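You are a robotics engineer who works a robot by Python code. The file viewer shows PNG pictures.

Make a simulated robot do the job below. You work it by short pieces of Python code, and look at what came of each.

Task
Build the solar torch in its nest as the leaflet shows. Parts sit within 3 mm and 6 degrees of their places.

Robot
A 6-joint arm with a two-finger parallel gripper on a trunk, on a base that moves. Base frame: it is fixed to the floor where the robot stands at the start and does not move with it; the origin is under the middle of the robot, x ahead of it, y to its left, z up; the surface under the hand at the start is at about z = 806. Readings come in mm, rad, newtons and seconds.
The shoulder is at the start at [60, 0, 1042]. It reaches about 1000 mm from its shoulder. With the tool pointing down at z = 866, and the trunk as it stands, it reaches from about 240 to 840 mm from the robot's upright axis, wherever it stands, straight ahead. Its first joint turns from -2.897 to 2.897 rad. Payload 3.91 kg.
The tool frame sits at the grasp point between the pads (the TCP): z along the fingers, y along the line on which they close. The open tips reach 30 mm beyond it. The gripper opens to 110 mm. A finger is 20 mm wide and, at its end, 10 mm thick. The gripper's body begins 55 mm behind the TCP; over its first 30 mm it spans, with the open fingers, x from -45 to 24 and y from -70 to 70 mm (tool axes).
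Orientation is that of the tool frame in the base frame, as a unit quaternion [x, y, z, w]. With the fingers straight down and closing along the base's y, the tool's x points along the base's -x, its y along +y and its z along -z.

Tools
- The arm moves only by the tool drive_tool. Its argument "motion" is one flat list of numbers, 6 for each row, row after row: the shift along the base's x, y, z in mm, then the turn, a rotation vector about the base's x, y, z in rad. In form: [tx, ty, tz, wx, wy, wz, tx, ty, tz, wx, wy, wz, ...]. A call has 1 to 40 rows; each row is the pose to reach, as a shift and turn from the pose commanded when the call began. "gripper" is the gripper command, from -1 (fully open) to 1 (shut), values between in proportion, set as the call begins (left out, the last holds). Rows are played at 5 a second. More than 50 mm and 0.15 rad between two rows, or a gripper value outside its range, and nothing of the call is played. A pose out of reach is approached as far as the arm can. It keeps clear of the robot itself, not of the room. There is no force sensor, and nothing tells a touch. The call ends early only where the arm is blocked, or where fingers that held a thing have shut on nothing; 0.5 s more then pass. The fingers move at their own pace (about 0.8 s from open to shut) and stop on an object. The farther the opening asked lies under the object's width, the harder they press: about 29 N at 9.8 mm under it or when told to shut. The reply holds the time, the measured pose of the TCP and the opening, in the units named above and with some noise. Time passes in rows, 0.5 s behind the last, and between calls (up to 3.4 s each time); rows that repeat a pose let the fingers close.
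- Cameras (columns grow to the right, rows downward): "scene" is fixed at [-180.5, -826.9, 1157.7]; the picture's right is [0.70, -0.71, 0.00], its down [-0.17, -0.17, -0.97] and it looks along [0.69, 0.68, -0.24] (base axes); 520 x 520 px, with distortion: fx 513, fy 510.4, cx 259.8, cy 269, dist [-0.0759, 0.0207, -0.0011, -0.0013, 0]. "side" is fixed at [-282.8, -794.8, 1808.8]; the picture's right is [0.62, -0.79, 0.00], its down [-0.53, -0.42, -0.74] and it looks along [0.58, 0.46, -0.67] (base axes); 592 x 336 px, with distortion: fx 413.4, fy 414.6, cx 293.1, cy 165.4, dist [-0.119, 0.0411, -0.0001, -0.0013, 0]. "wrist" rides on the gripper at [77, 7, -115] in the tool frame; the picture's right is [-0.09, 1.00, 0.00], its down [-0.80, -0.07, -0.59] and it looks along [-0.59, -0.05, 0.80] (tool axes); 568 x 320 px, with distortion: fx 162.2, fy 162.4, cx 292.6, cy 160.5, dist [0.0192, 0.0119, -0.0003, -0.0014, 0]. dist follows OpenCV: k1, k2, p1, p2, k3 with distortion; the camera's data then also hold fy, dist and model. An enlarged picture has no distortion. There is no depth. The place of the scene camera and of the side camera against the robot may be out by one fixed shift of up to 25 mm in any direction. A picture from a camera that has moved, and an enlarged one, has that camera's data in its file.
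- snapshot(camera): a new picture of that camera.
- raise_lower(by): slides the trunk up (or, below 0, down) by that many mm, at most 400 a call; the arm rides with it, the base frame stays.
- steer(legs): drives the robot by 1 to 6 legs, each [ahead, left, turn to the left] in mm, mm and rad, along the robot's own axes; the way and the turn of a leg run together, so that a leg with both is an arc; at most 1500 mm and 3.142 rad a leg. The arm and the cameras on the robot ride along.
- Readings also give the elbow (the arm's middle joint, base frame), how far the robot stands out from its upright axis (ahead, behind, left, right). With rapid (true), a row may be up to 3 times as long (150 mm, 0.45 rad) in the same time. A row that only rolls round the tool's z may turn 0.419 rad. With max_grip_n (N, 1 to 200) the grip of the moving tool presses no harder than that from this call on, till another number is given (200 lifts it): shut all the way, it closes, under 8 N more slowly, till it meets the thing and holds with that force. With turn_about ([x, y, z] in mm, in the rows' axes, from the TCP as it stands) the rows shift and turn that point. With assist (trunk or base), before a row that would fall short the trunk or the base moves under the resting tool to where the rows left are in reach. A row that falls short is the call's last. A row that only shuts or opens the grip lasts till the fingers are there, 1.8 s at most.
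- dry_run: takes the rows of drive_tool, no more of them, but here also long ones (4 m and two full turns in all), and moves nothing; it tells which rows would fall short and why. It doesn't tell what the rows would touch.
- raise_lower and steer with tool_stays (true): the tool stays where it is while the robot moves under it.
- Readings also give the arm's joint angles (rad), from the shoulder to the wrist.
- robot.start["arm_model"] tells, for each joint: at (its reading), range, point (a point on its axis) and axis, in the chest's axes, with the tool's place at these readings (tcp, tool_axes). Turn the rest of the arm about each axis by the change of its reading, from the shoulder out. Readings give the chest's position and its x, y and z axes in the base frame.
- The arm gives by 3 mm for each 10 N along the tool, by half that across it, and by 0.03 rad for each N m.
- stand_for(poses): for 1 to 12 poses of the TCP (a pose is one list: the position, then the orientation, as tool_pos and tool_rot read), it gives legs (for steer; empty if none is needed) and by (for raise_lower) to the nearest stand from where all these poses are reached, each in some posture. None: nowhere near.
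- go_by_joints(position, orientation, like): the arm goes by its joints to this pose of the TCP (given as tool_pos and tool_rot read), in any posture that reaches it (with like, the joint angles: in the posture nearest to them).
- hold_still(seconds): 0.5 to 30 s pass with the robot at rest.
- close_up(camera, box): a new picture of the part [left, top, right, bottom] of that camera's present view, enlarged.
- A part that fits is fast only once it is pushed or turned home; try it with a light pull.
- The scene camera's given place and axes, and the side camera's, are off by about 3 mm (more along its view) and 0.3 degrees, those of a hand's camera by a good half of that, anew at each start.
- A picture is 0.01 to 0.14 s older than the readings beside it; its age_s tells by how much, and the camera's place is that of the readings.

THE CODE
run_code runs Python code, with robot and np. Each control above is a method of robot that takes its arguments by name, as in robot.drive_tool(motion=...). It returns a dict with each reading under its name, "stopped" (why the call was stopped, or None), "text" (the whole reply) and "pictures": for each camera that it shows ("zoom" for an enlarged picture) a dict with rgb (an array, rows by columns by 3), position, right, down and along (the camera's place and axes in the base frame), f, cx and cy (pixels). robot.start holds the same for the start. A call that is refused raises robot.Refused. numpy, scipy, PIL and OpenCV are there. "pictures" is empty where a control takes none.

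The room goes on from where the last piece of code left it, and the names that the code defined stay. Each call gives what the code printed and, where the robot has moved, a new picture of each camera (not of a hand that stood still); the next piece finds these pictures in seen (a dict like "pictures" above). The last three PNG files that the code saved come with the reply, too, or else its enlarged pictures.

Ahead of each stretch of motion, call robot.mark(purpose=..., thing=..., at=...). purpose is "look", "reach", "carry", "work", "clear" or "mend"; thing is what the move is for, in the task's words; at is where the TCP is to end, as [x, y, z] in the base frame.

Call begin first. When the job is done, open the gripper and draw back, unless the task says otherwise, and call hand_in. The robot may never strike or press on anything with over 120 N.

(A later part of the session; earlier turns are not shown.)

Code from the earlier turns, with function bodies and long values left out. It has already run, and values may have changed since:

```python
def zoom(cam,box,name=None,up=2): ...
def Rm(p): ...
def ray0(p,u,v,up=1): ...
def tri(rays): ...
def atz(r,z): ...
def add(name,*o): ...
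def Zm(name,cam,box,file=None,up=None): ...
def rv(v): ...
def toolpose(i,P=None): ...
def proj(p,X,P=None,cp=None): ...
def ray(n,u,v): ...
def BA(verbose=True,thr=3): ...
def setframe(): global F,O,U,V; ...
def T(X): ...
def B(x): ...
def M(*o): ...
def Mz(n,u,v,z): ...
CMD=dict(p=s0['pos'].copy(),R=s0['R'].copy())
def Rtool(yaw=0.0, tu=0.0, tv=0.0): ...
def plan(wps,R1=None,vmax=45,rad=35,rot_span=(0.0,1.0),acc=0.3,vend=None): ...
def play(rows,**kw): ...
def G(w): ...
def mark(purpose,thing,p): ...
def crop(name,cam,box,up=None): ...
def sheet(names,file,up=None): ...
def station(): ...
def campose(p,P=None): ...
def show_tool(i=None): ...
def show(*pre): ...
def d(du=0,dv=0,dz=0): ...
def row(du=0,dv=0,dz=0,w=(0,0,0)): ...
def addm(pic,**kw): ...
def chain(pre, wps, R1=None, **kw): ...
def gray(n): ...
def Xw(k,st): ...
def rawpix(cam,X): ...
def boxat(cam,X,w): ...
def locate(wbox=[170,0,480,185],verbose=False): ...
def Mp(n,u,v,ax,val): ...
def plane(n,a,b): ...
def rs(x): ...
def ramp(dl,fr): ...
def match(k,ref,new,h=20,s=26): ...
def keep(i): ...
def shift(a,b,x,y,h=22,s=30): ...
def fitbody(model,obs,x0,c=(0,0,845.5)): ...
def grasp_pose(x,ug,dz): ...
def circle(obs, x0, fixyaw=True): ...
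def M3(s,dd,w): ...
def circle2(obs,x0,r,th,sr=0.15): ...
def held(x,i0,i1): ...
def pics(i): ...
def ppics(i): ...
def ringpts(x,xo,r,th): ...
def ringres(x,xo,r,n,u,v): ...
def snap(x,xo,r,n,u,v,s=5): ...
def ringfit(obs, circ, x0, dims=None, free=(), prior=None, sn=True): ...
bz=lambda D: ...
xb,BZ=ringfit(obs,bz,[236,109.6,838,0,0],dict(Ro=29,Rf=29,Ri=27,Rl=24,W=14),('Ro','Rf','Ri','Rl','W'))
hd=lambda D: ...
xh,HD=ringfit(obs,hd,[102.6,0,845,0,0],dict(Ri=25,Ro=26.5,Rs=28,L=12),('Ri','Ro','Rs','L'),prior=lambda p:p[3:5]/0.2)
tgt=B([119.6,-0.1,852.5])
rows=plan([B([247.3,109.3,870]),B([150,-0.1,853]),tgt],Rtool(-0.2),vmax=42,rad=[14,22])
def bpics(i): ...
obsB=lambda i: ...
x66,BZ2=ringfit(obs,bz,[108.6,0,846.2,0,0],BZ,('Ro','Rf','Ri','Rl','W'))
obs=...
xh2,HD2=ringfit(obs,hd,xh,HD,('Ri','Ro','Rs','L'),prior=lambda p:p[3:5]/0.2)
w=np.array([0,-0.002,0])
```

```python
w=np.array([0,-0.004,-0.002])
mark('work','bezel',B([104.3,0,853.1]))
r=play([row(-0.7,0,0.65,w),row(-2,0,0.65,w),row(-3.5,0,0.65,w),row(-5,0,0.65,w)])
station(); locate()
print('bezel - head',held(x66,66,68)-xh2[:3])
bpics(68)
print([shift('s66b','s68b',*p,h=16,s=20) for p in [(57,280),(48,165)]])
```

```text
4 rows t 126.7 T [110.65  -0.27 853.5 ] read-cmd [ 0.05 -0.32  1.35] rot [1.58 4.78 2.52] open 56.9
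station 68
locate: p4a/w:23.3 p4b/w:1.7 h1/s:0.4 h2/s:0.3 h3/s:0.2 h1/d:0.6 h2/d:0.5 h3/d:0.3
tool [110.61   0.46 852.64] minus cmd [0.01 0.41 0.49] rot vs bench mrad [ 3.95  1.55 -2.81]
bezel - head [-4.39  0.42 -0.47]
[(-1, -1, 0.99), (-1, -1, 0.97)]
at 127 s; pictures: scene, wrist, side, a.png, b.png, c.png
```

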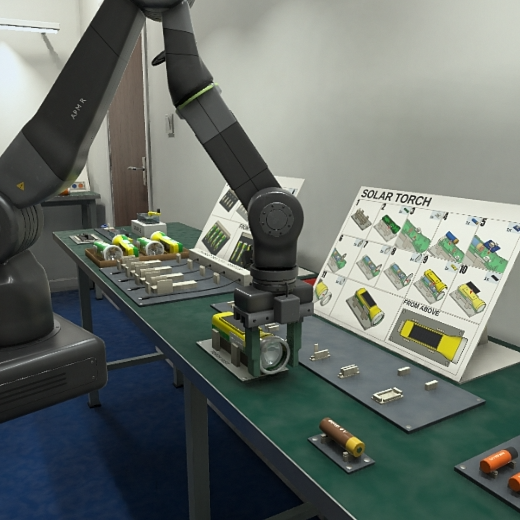

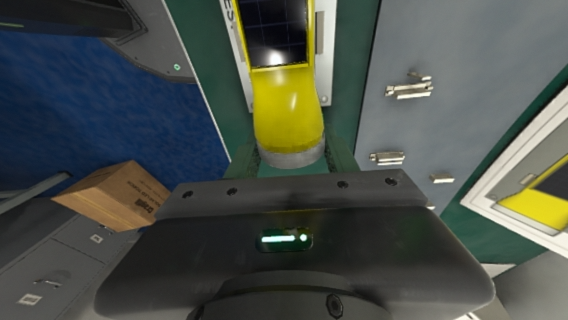

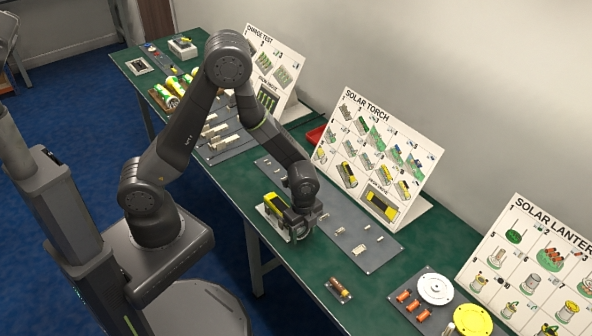

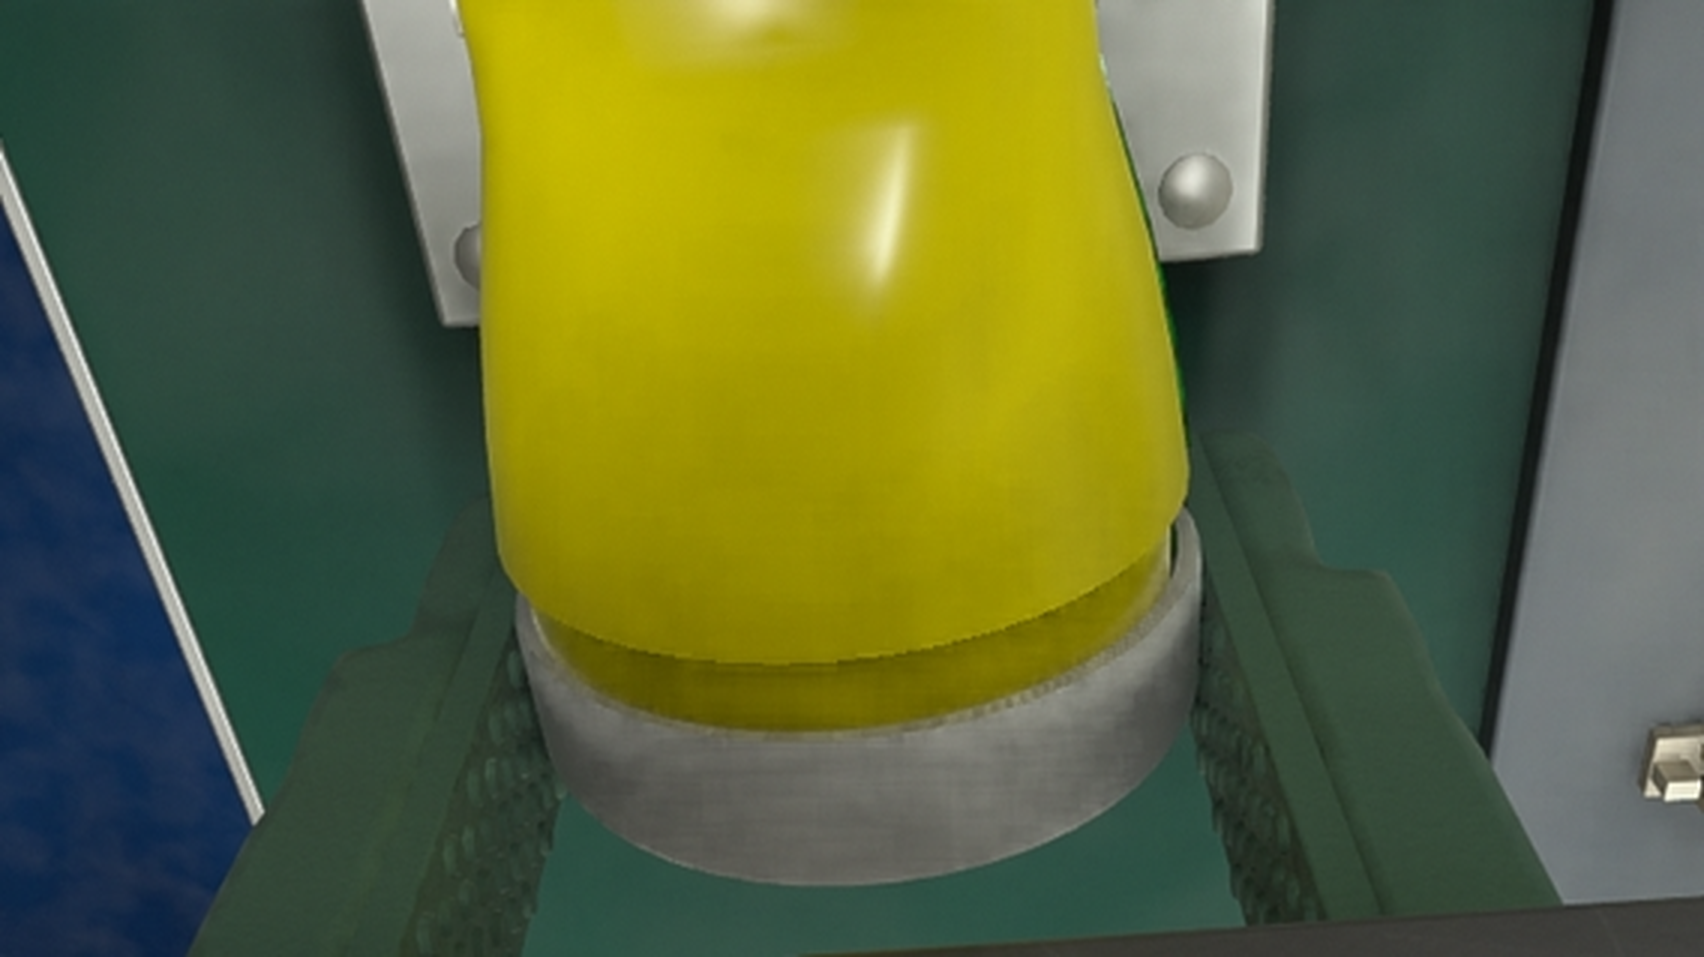

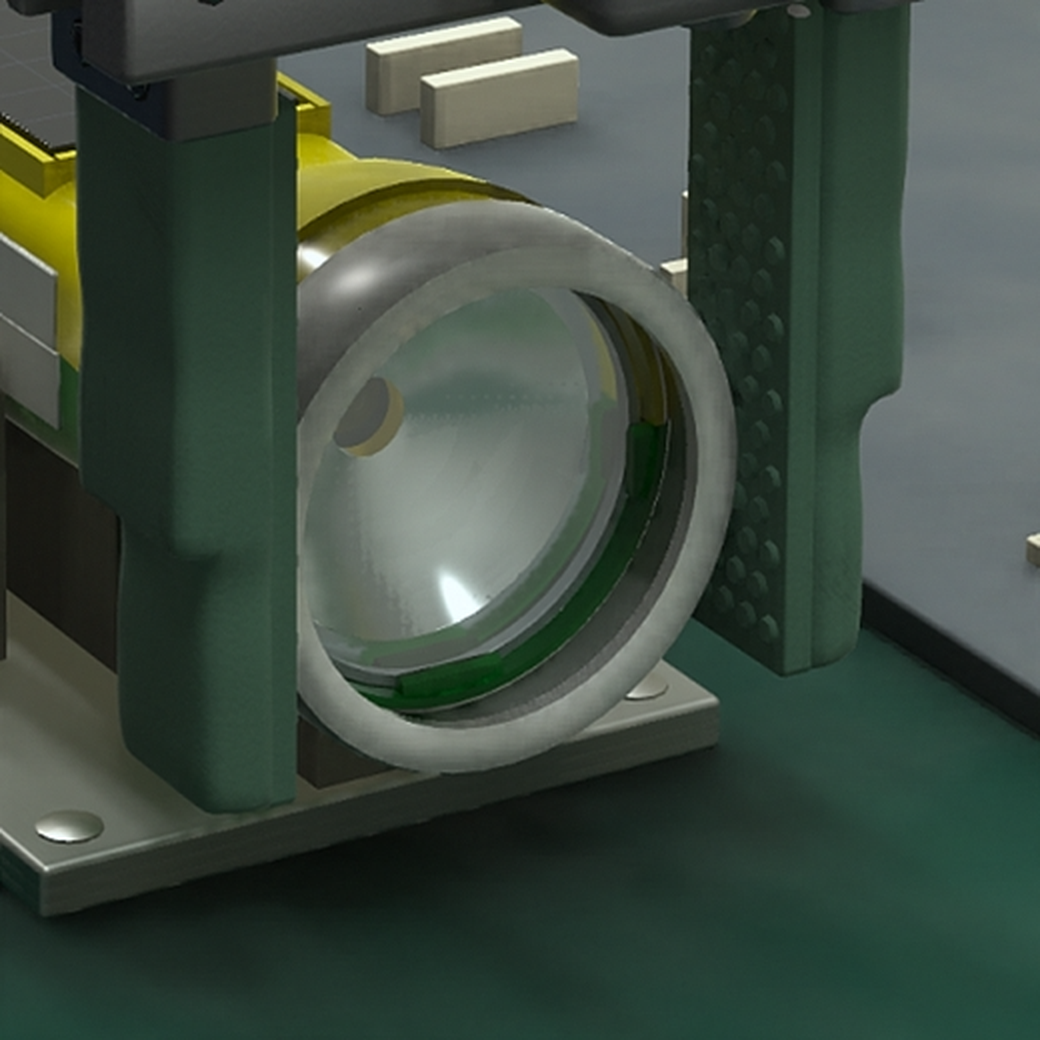

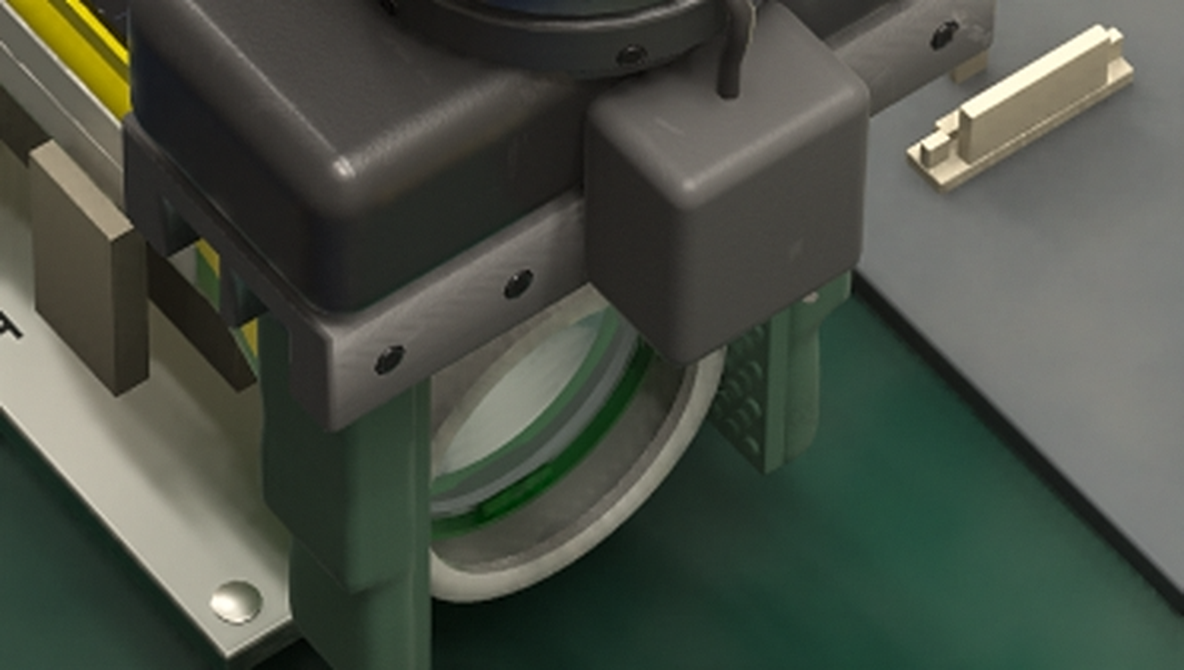

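```python
r=play([row(u,-0.2,0.2) for u in (-2,-4,-6,-7.5,-9,-10)])
station(); locate()
print('bezel - head',held(x66,66,69)-xh2[:3])
bpics(69)
print([shift('s66b','s69b',*p,h=12,s=20) for p in [(35,150)]],[shift('w66b','w69b',*p,h=30,s=20) for p in [(665,858),(1125,793)]])
```

```text
6 rows t 128.0 T [104.58  -0.04 853.6 ] read-cmd [3.98 0.11 1.25] rot [3.16 3.56 5.33] open 56.9
station 69
locate: p4b/w:0.4 h1/s:0.7 h2/s:0.6 h3/s:0.6 h1/d:0.8 h2/d:0.4 h3/d:0.2
tool [103.85   0.28 853.01] minus cmd [3.25 0.43 0.66] rot vs bench mrad [ 4.46 -1.54 -1.61]
bezel - head [-11.13   0.23  -0.14]
[(-17, -10, 0.99)] [(-1, 0, 0.98), (0, 0, 0.99)]
at 128 s; pictures: scene, wrist, side, a.png, b.png, c.png
```

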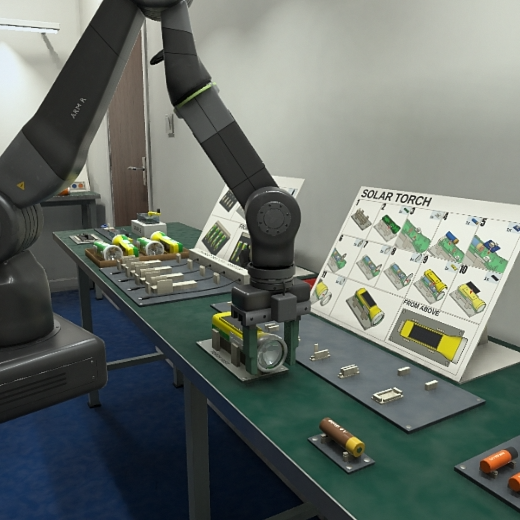

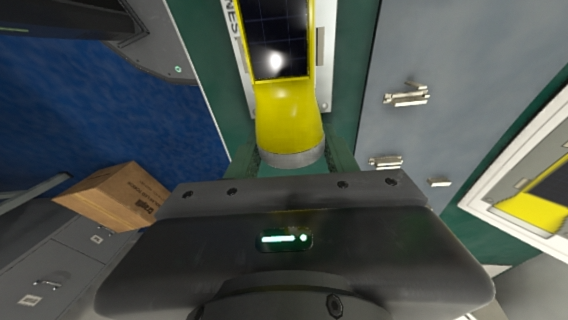

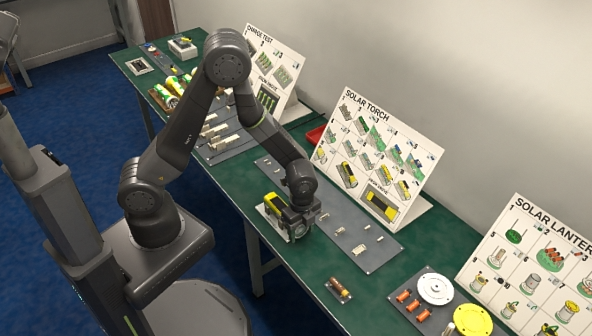

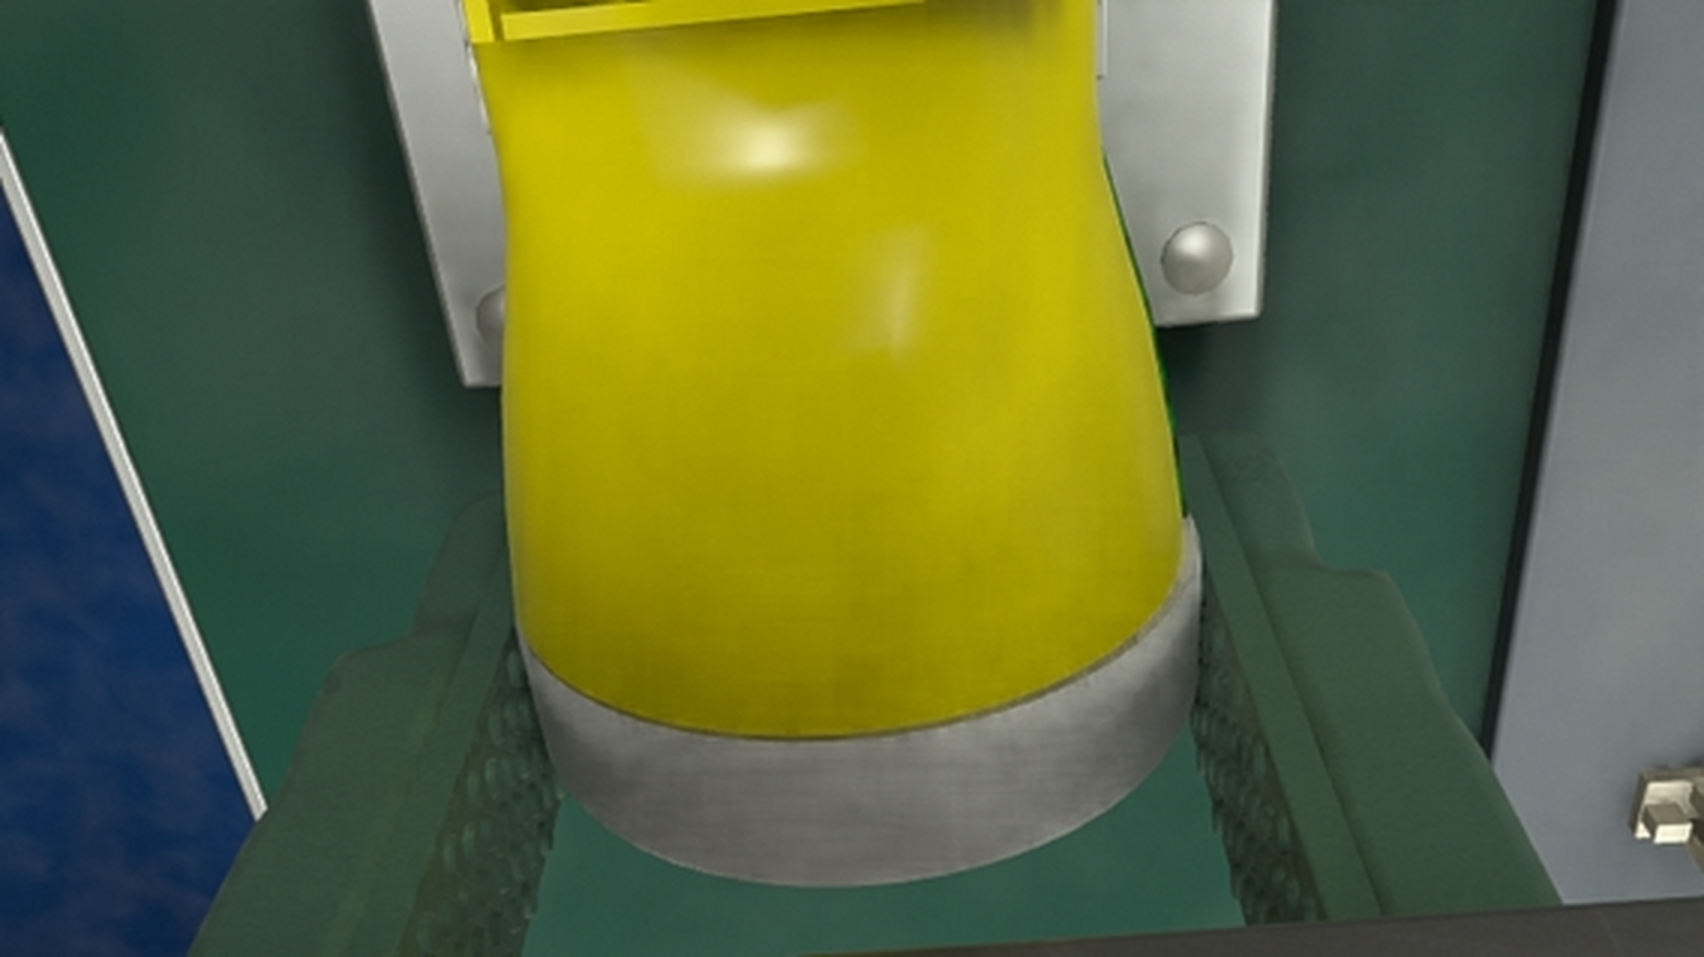

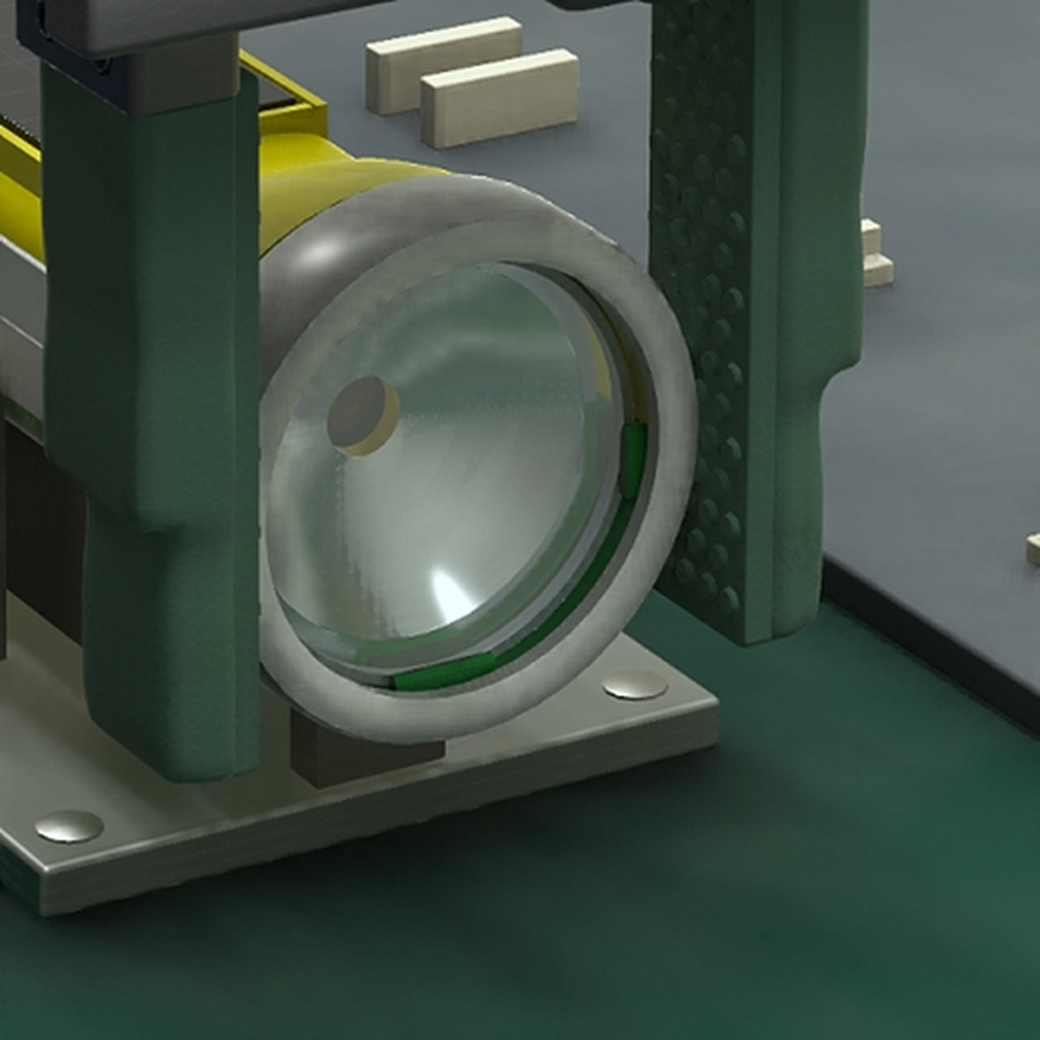

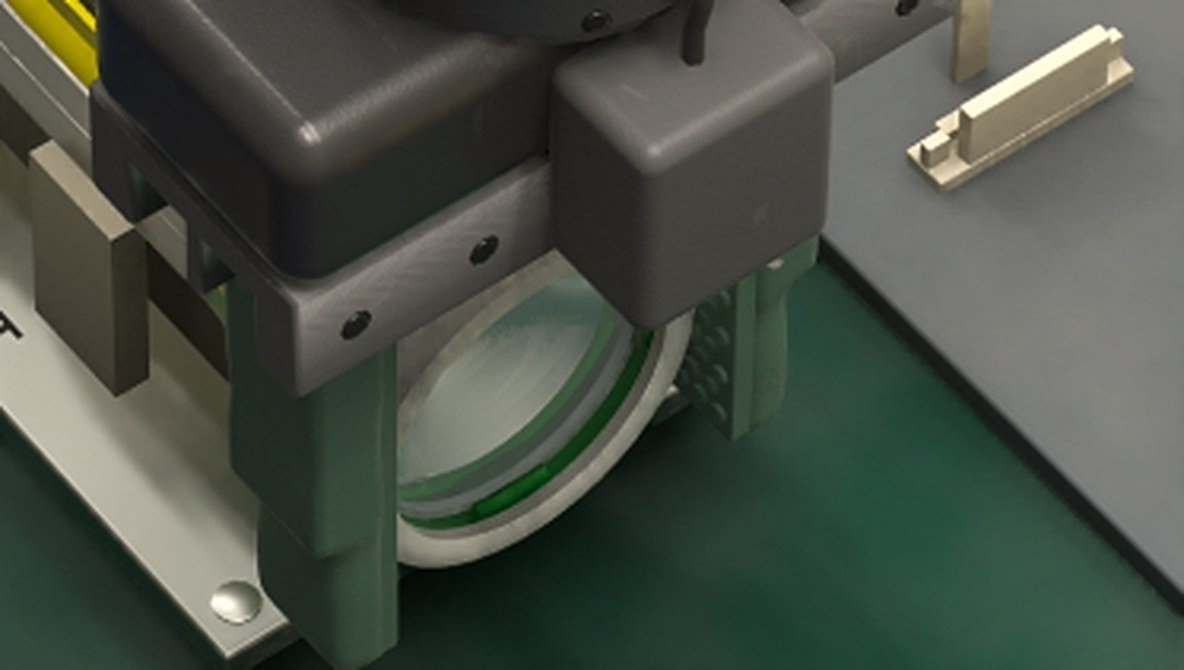

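```python
Zm('s69t','scene',[205,300,245,340],None,up=2)
mark('work','bezel',B([106.4,0,853]))
r=play([row(u,0,0) for u in (2,4,5.6)])
station(); locate()
print('bezel - head',held(x66,66,70)-xh2[:3])
bpics(70)
Zm('s70t','scene',[205,300,245,340],'c.png',up=2)
print('tail',[shift('s69t','s70t',*p,h=20,s=40) for p in [(360,440),(186,607)]],'in hand',[shift('w69b','w70b',*p,h=20,s=30) for p in [(665,858),(1125,793),(495,50)]])
```

```text
3 rows t 128.9 T [108.07   0.07 853.2 ] read-cmd [1.87 0.22 0.85] rot [1.58 4.78 3.74] open 56.9
station 70
locate: p4b/w:0.8 h1/s:0.3 h2/s:0.3 h3/s:0.8 h1/d:0.1 h2/d:0.3 h3/d:1.5
tool [106.46   0.26 852.76] minus cmd [0.26 0.41 0.41] rot vs bench mrad [  5.42 -10.04  -4.15]
bezel - head [-8.45  0.25 -0.49]
tail [(13, 6, 0.99), (12, 6, 0.98)] in hand [(0, 0, 1.0), (0, 0, 1.0), (0, -1, 0.99)]
at 129 s; pictures: scene, wrist, side, a.png, b.png, c.png
```

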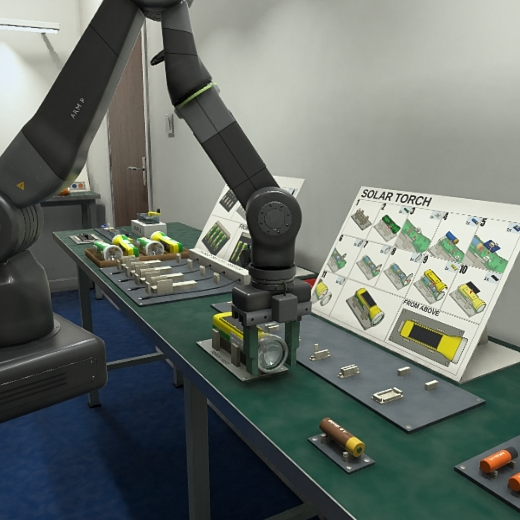

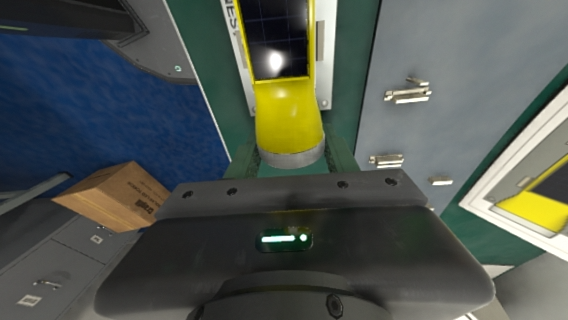

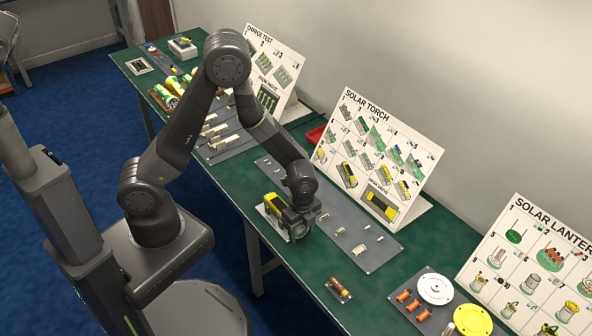

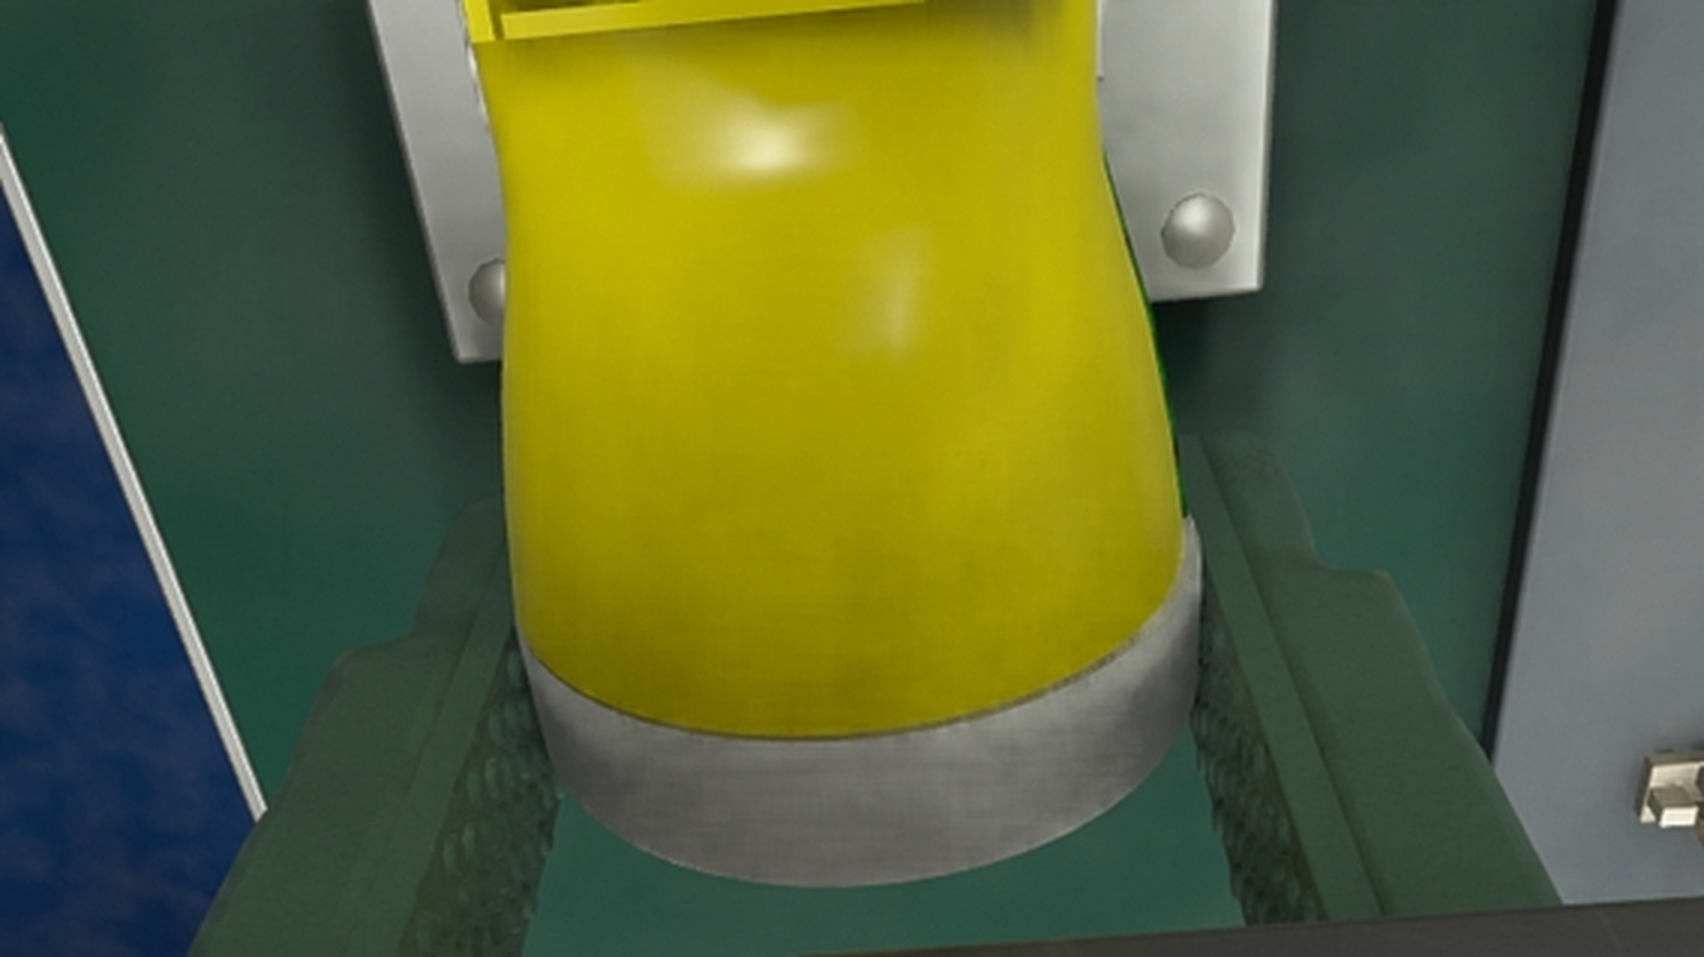

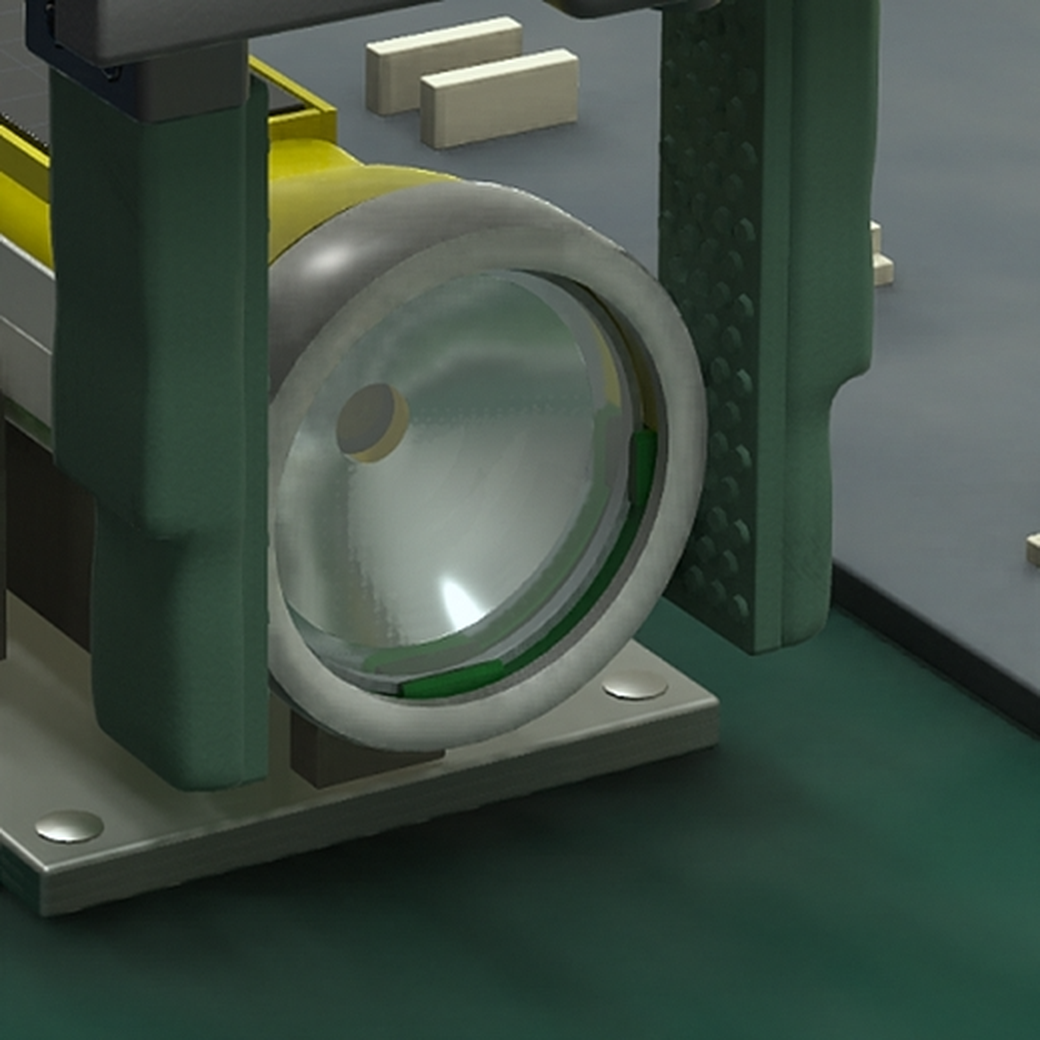

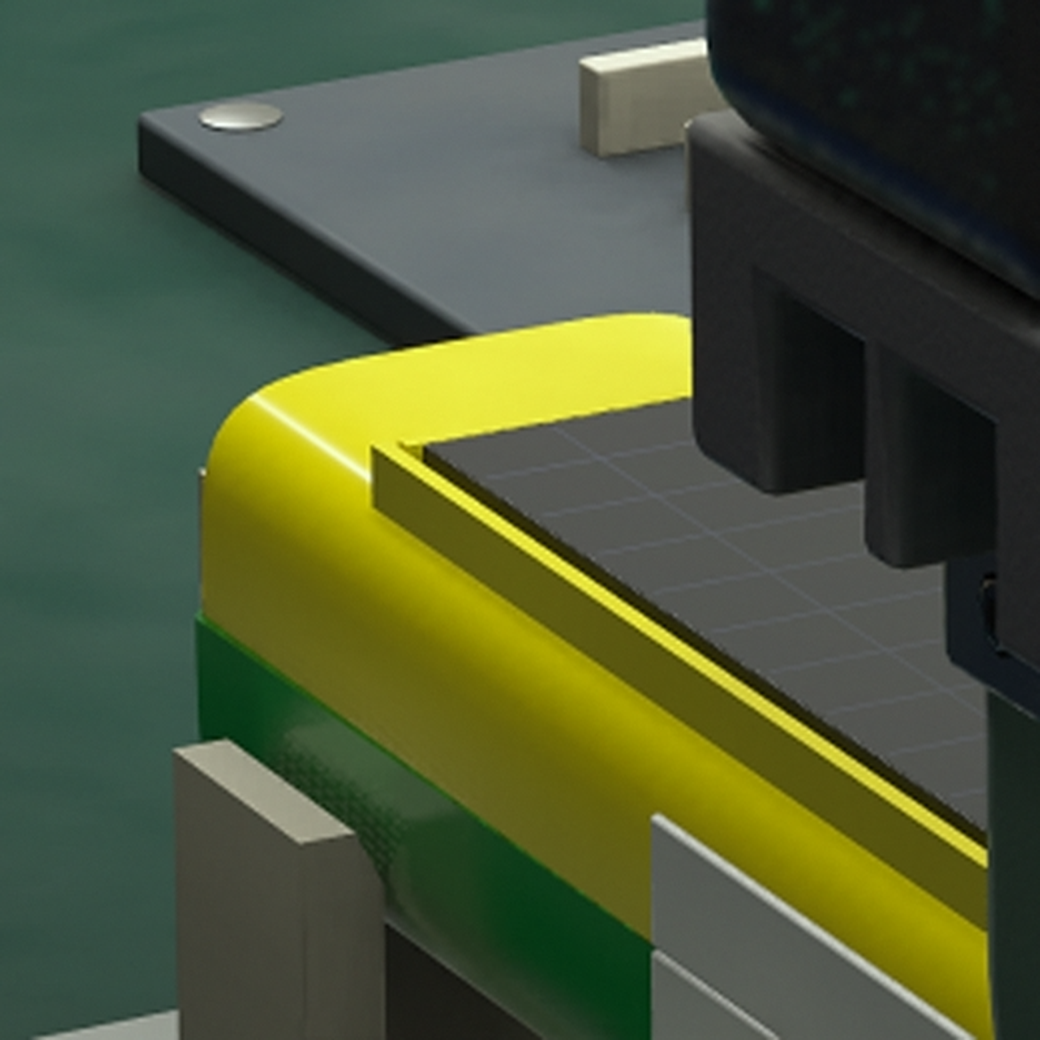

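```python
mark('work','bezel',B([104.3,0,853]))
r=play([row(-1.2,-0.1,0.1),row(-2.0,-0.15,0.15)])
mark('clear','bezel',B([135,-10,985]))
r=play([row()],gripper=G(80))
station(); locate()
bpics(71)
Zm('s71t','scene',[205,300,245,340],'c.png',up=2)
print('tail',[shift('s69t','s71t',*p,h=20,s=40) for p in [(360,440),(186,607)]])
```

```text
2 rows t 129.6 T [105.59   0.44 853.  ] read-cmd [1.39 0.74 0.5 ] rot [3.17 3.56 2.53] open 56.9
1 rows t 130.4 T [106.     0.86 852.2 ] read-cmd [ 1.8   1.16 -0.3 ] rot [-0.49 -1.19  2.52] open 79.6
station 71
locate: p2b/w:0.4 p4b/w:0.5 h1/s:0.4 h2/s:0.3 h3/s:0.5 h1/d:0.5 h2/d:0.3 h3/d:0.1
tool [105.04  -0.17 852.34] minus cmd [ 0.84  0.13 -0.16] rot vs bench mrad [-0.88 -5.74 -3.07]
tail [(8, 6, 0.99), (8, 6, 0.98)]
at 130 s; pictures: scene, wrist, side, a.png, b.png, c.png
```

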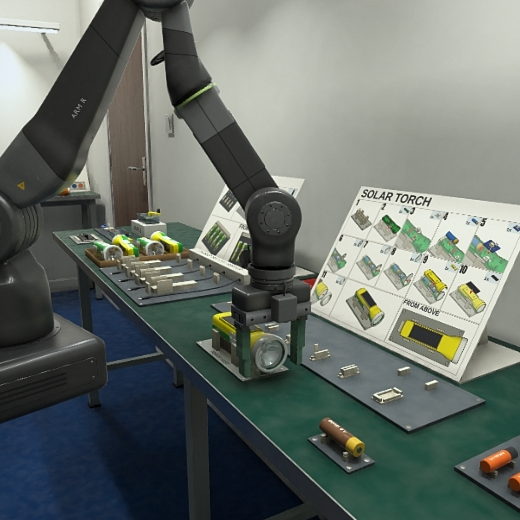

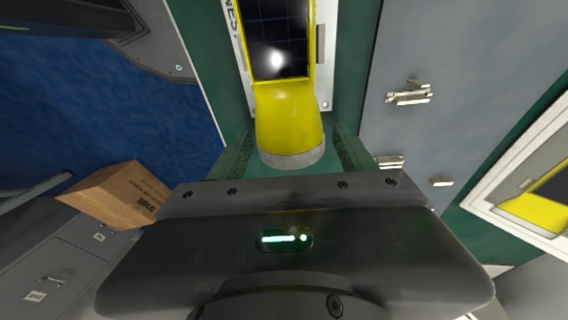

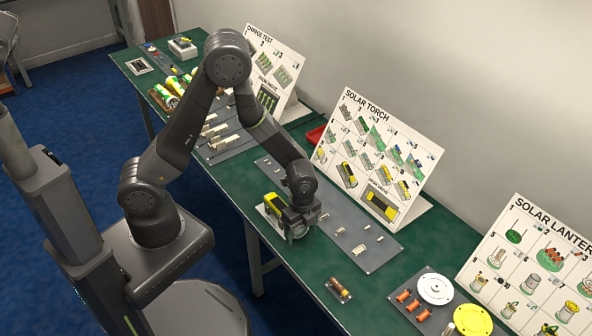

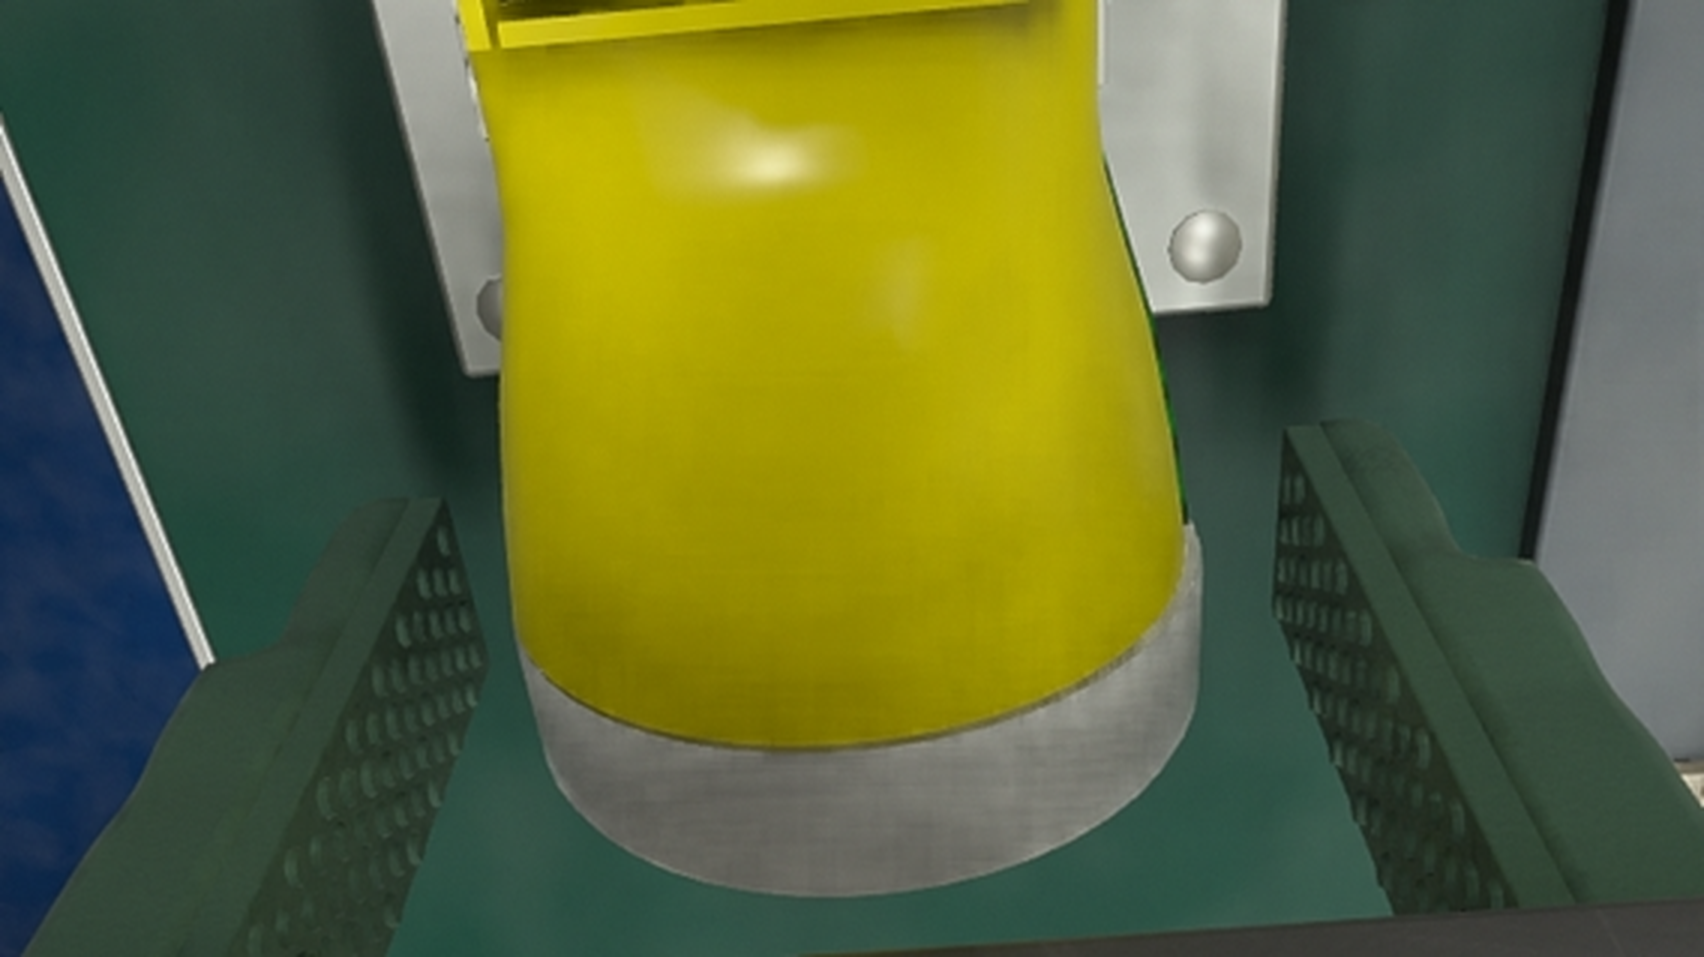

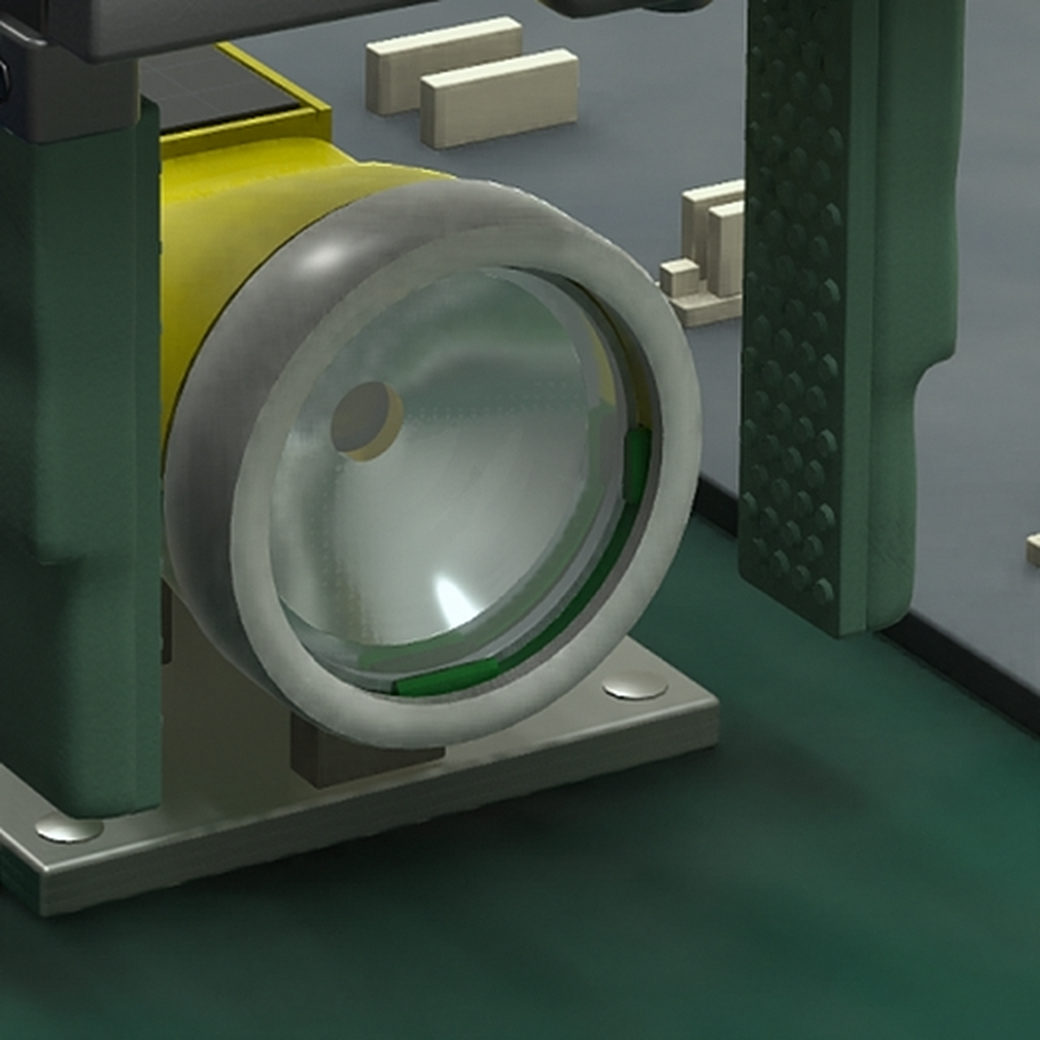

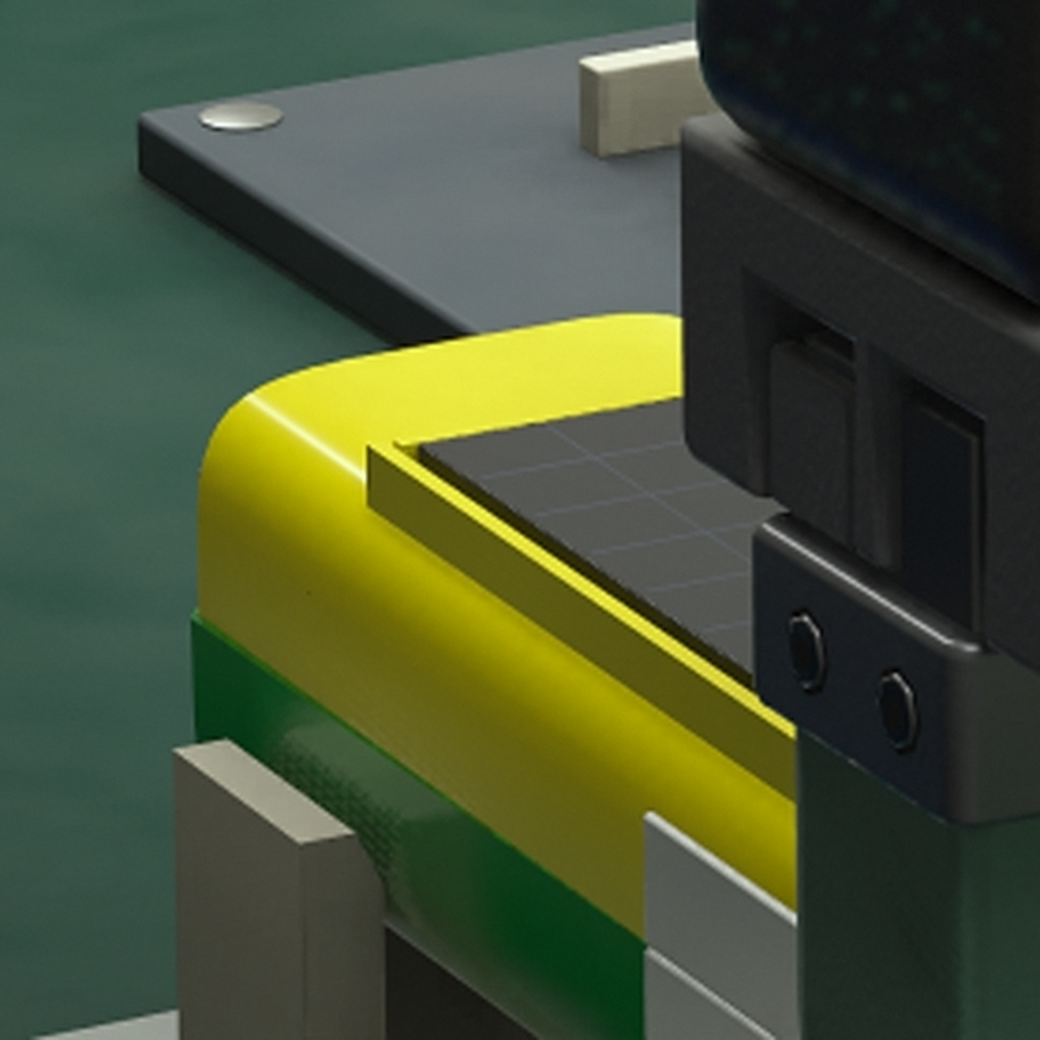

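```python
tgt=B([125,0,1000])
mark('clear','solar torch',tgt)
r=play(plan([B([108,-0.3,915]),tgt],vmax=45,rad=30),gripper=-1)
station()
Zm('s72n','scene',[200,298,296,394],'a.png',up=2)
Zm('d72n','side',[245,186,335,240],'b.png',up=3)
Zm('w72n','wrist',[200,30,380,150],'c.png',up=3)
```

```text
7 rows t 132.3 T [ 125.29   -0.77 1002.2 ] read-cmd [ 0.29 -0.77  2.2 ] rot [-2.08  0.02  3.73] open 109.9
station 72
at 132 s; pictures: scene, wrist, side, a.png, b.png, c.png
```

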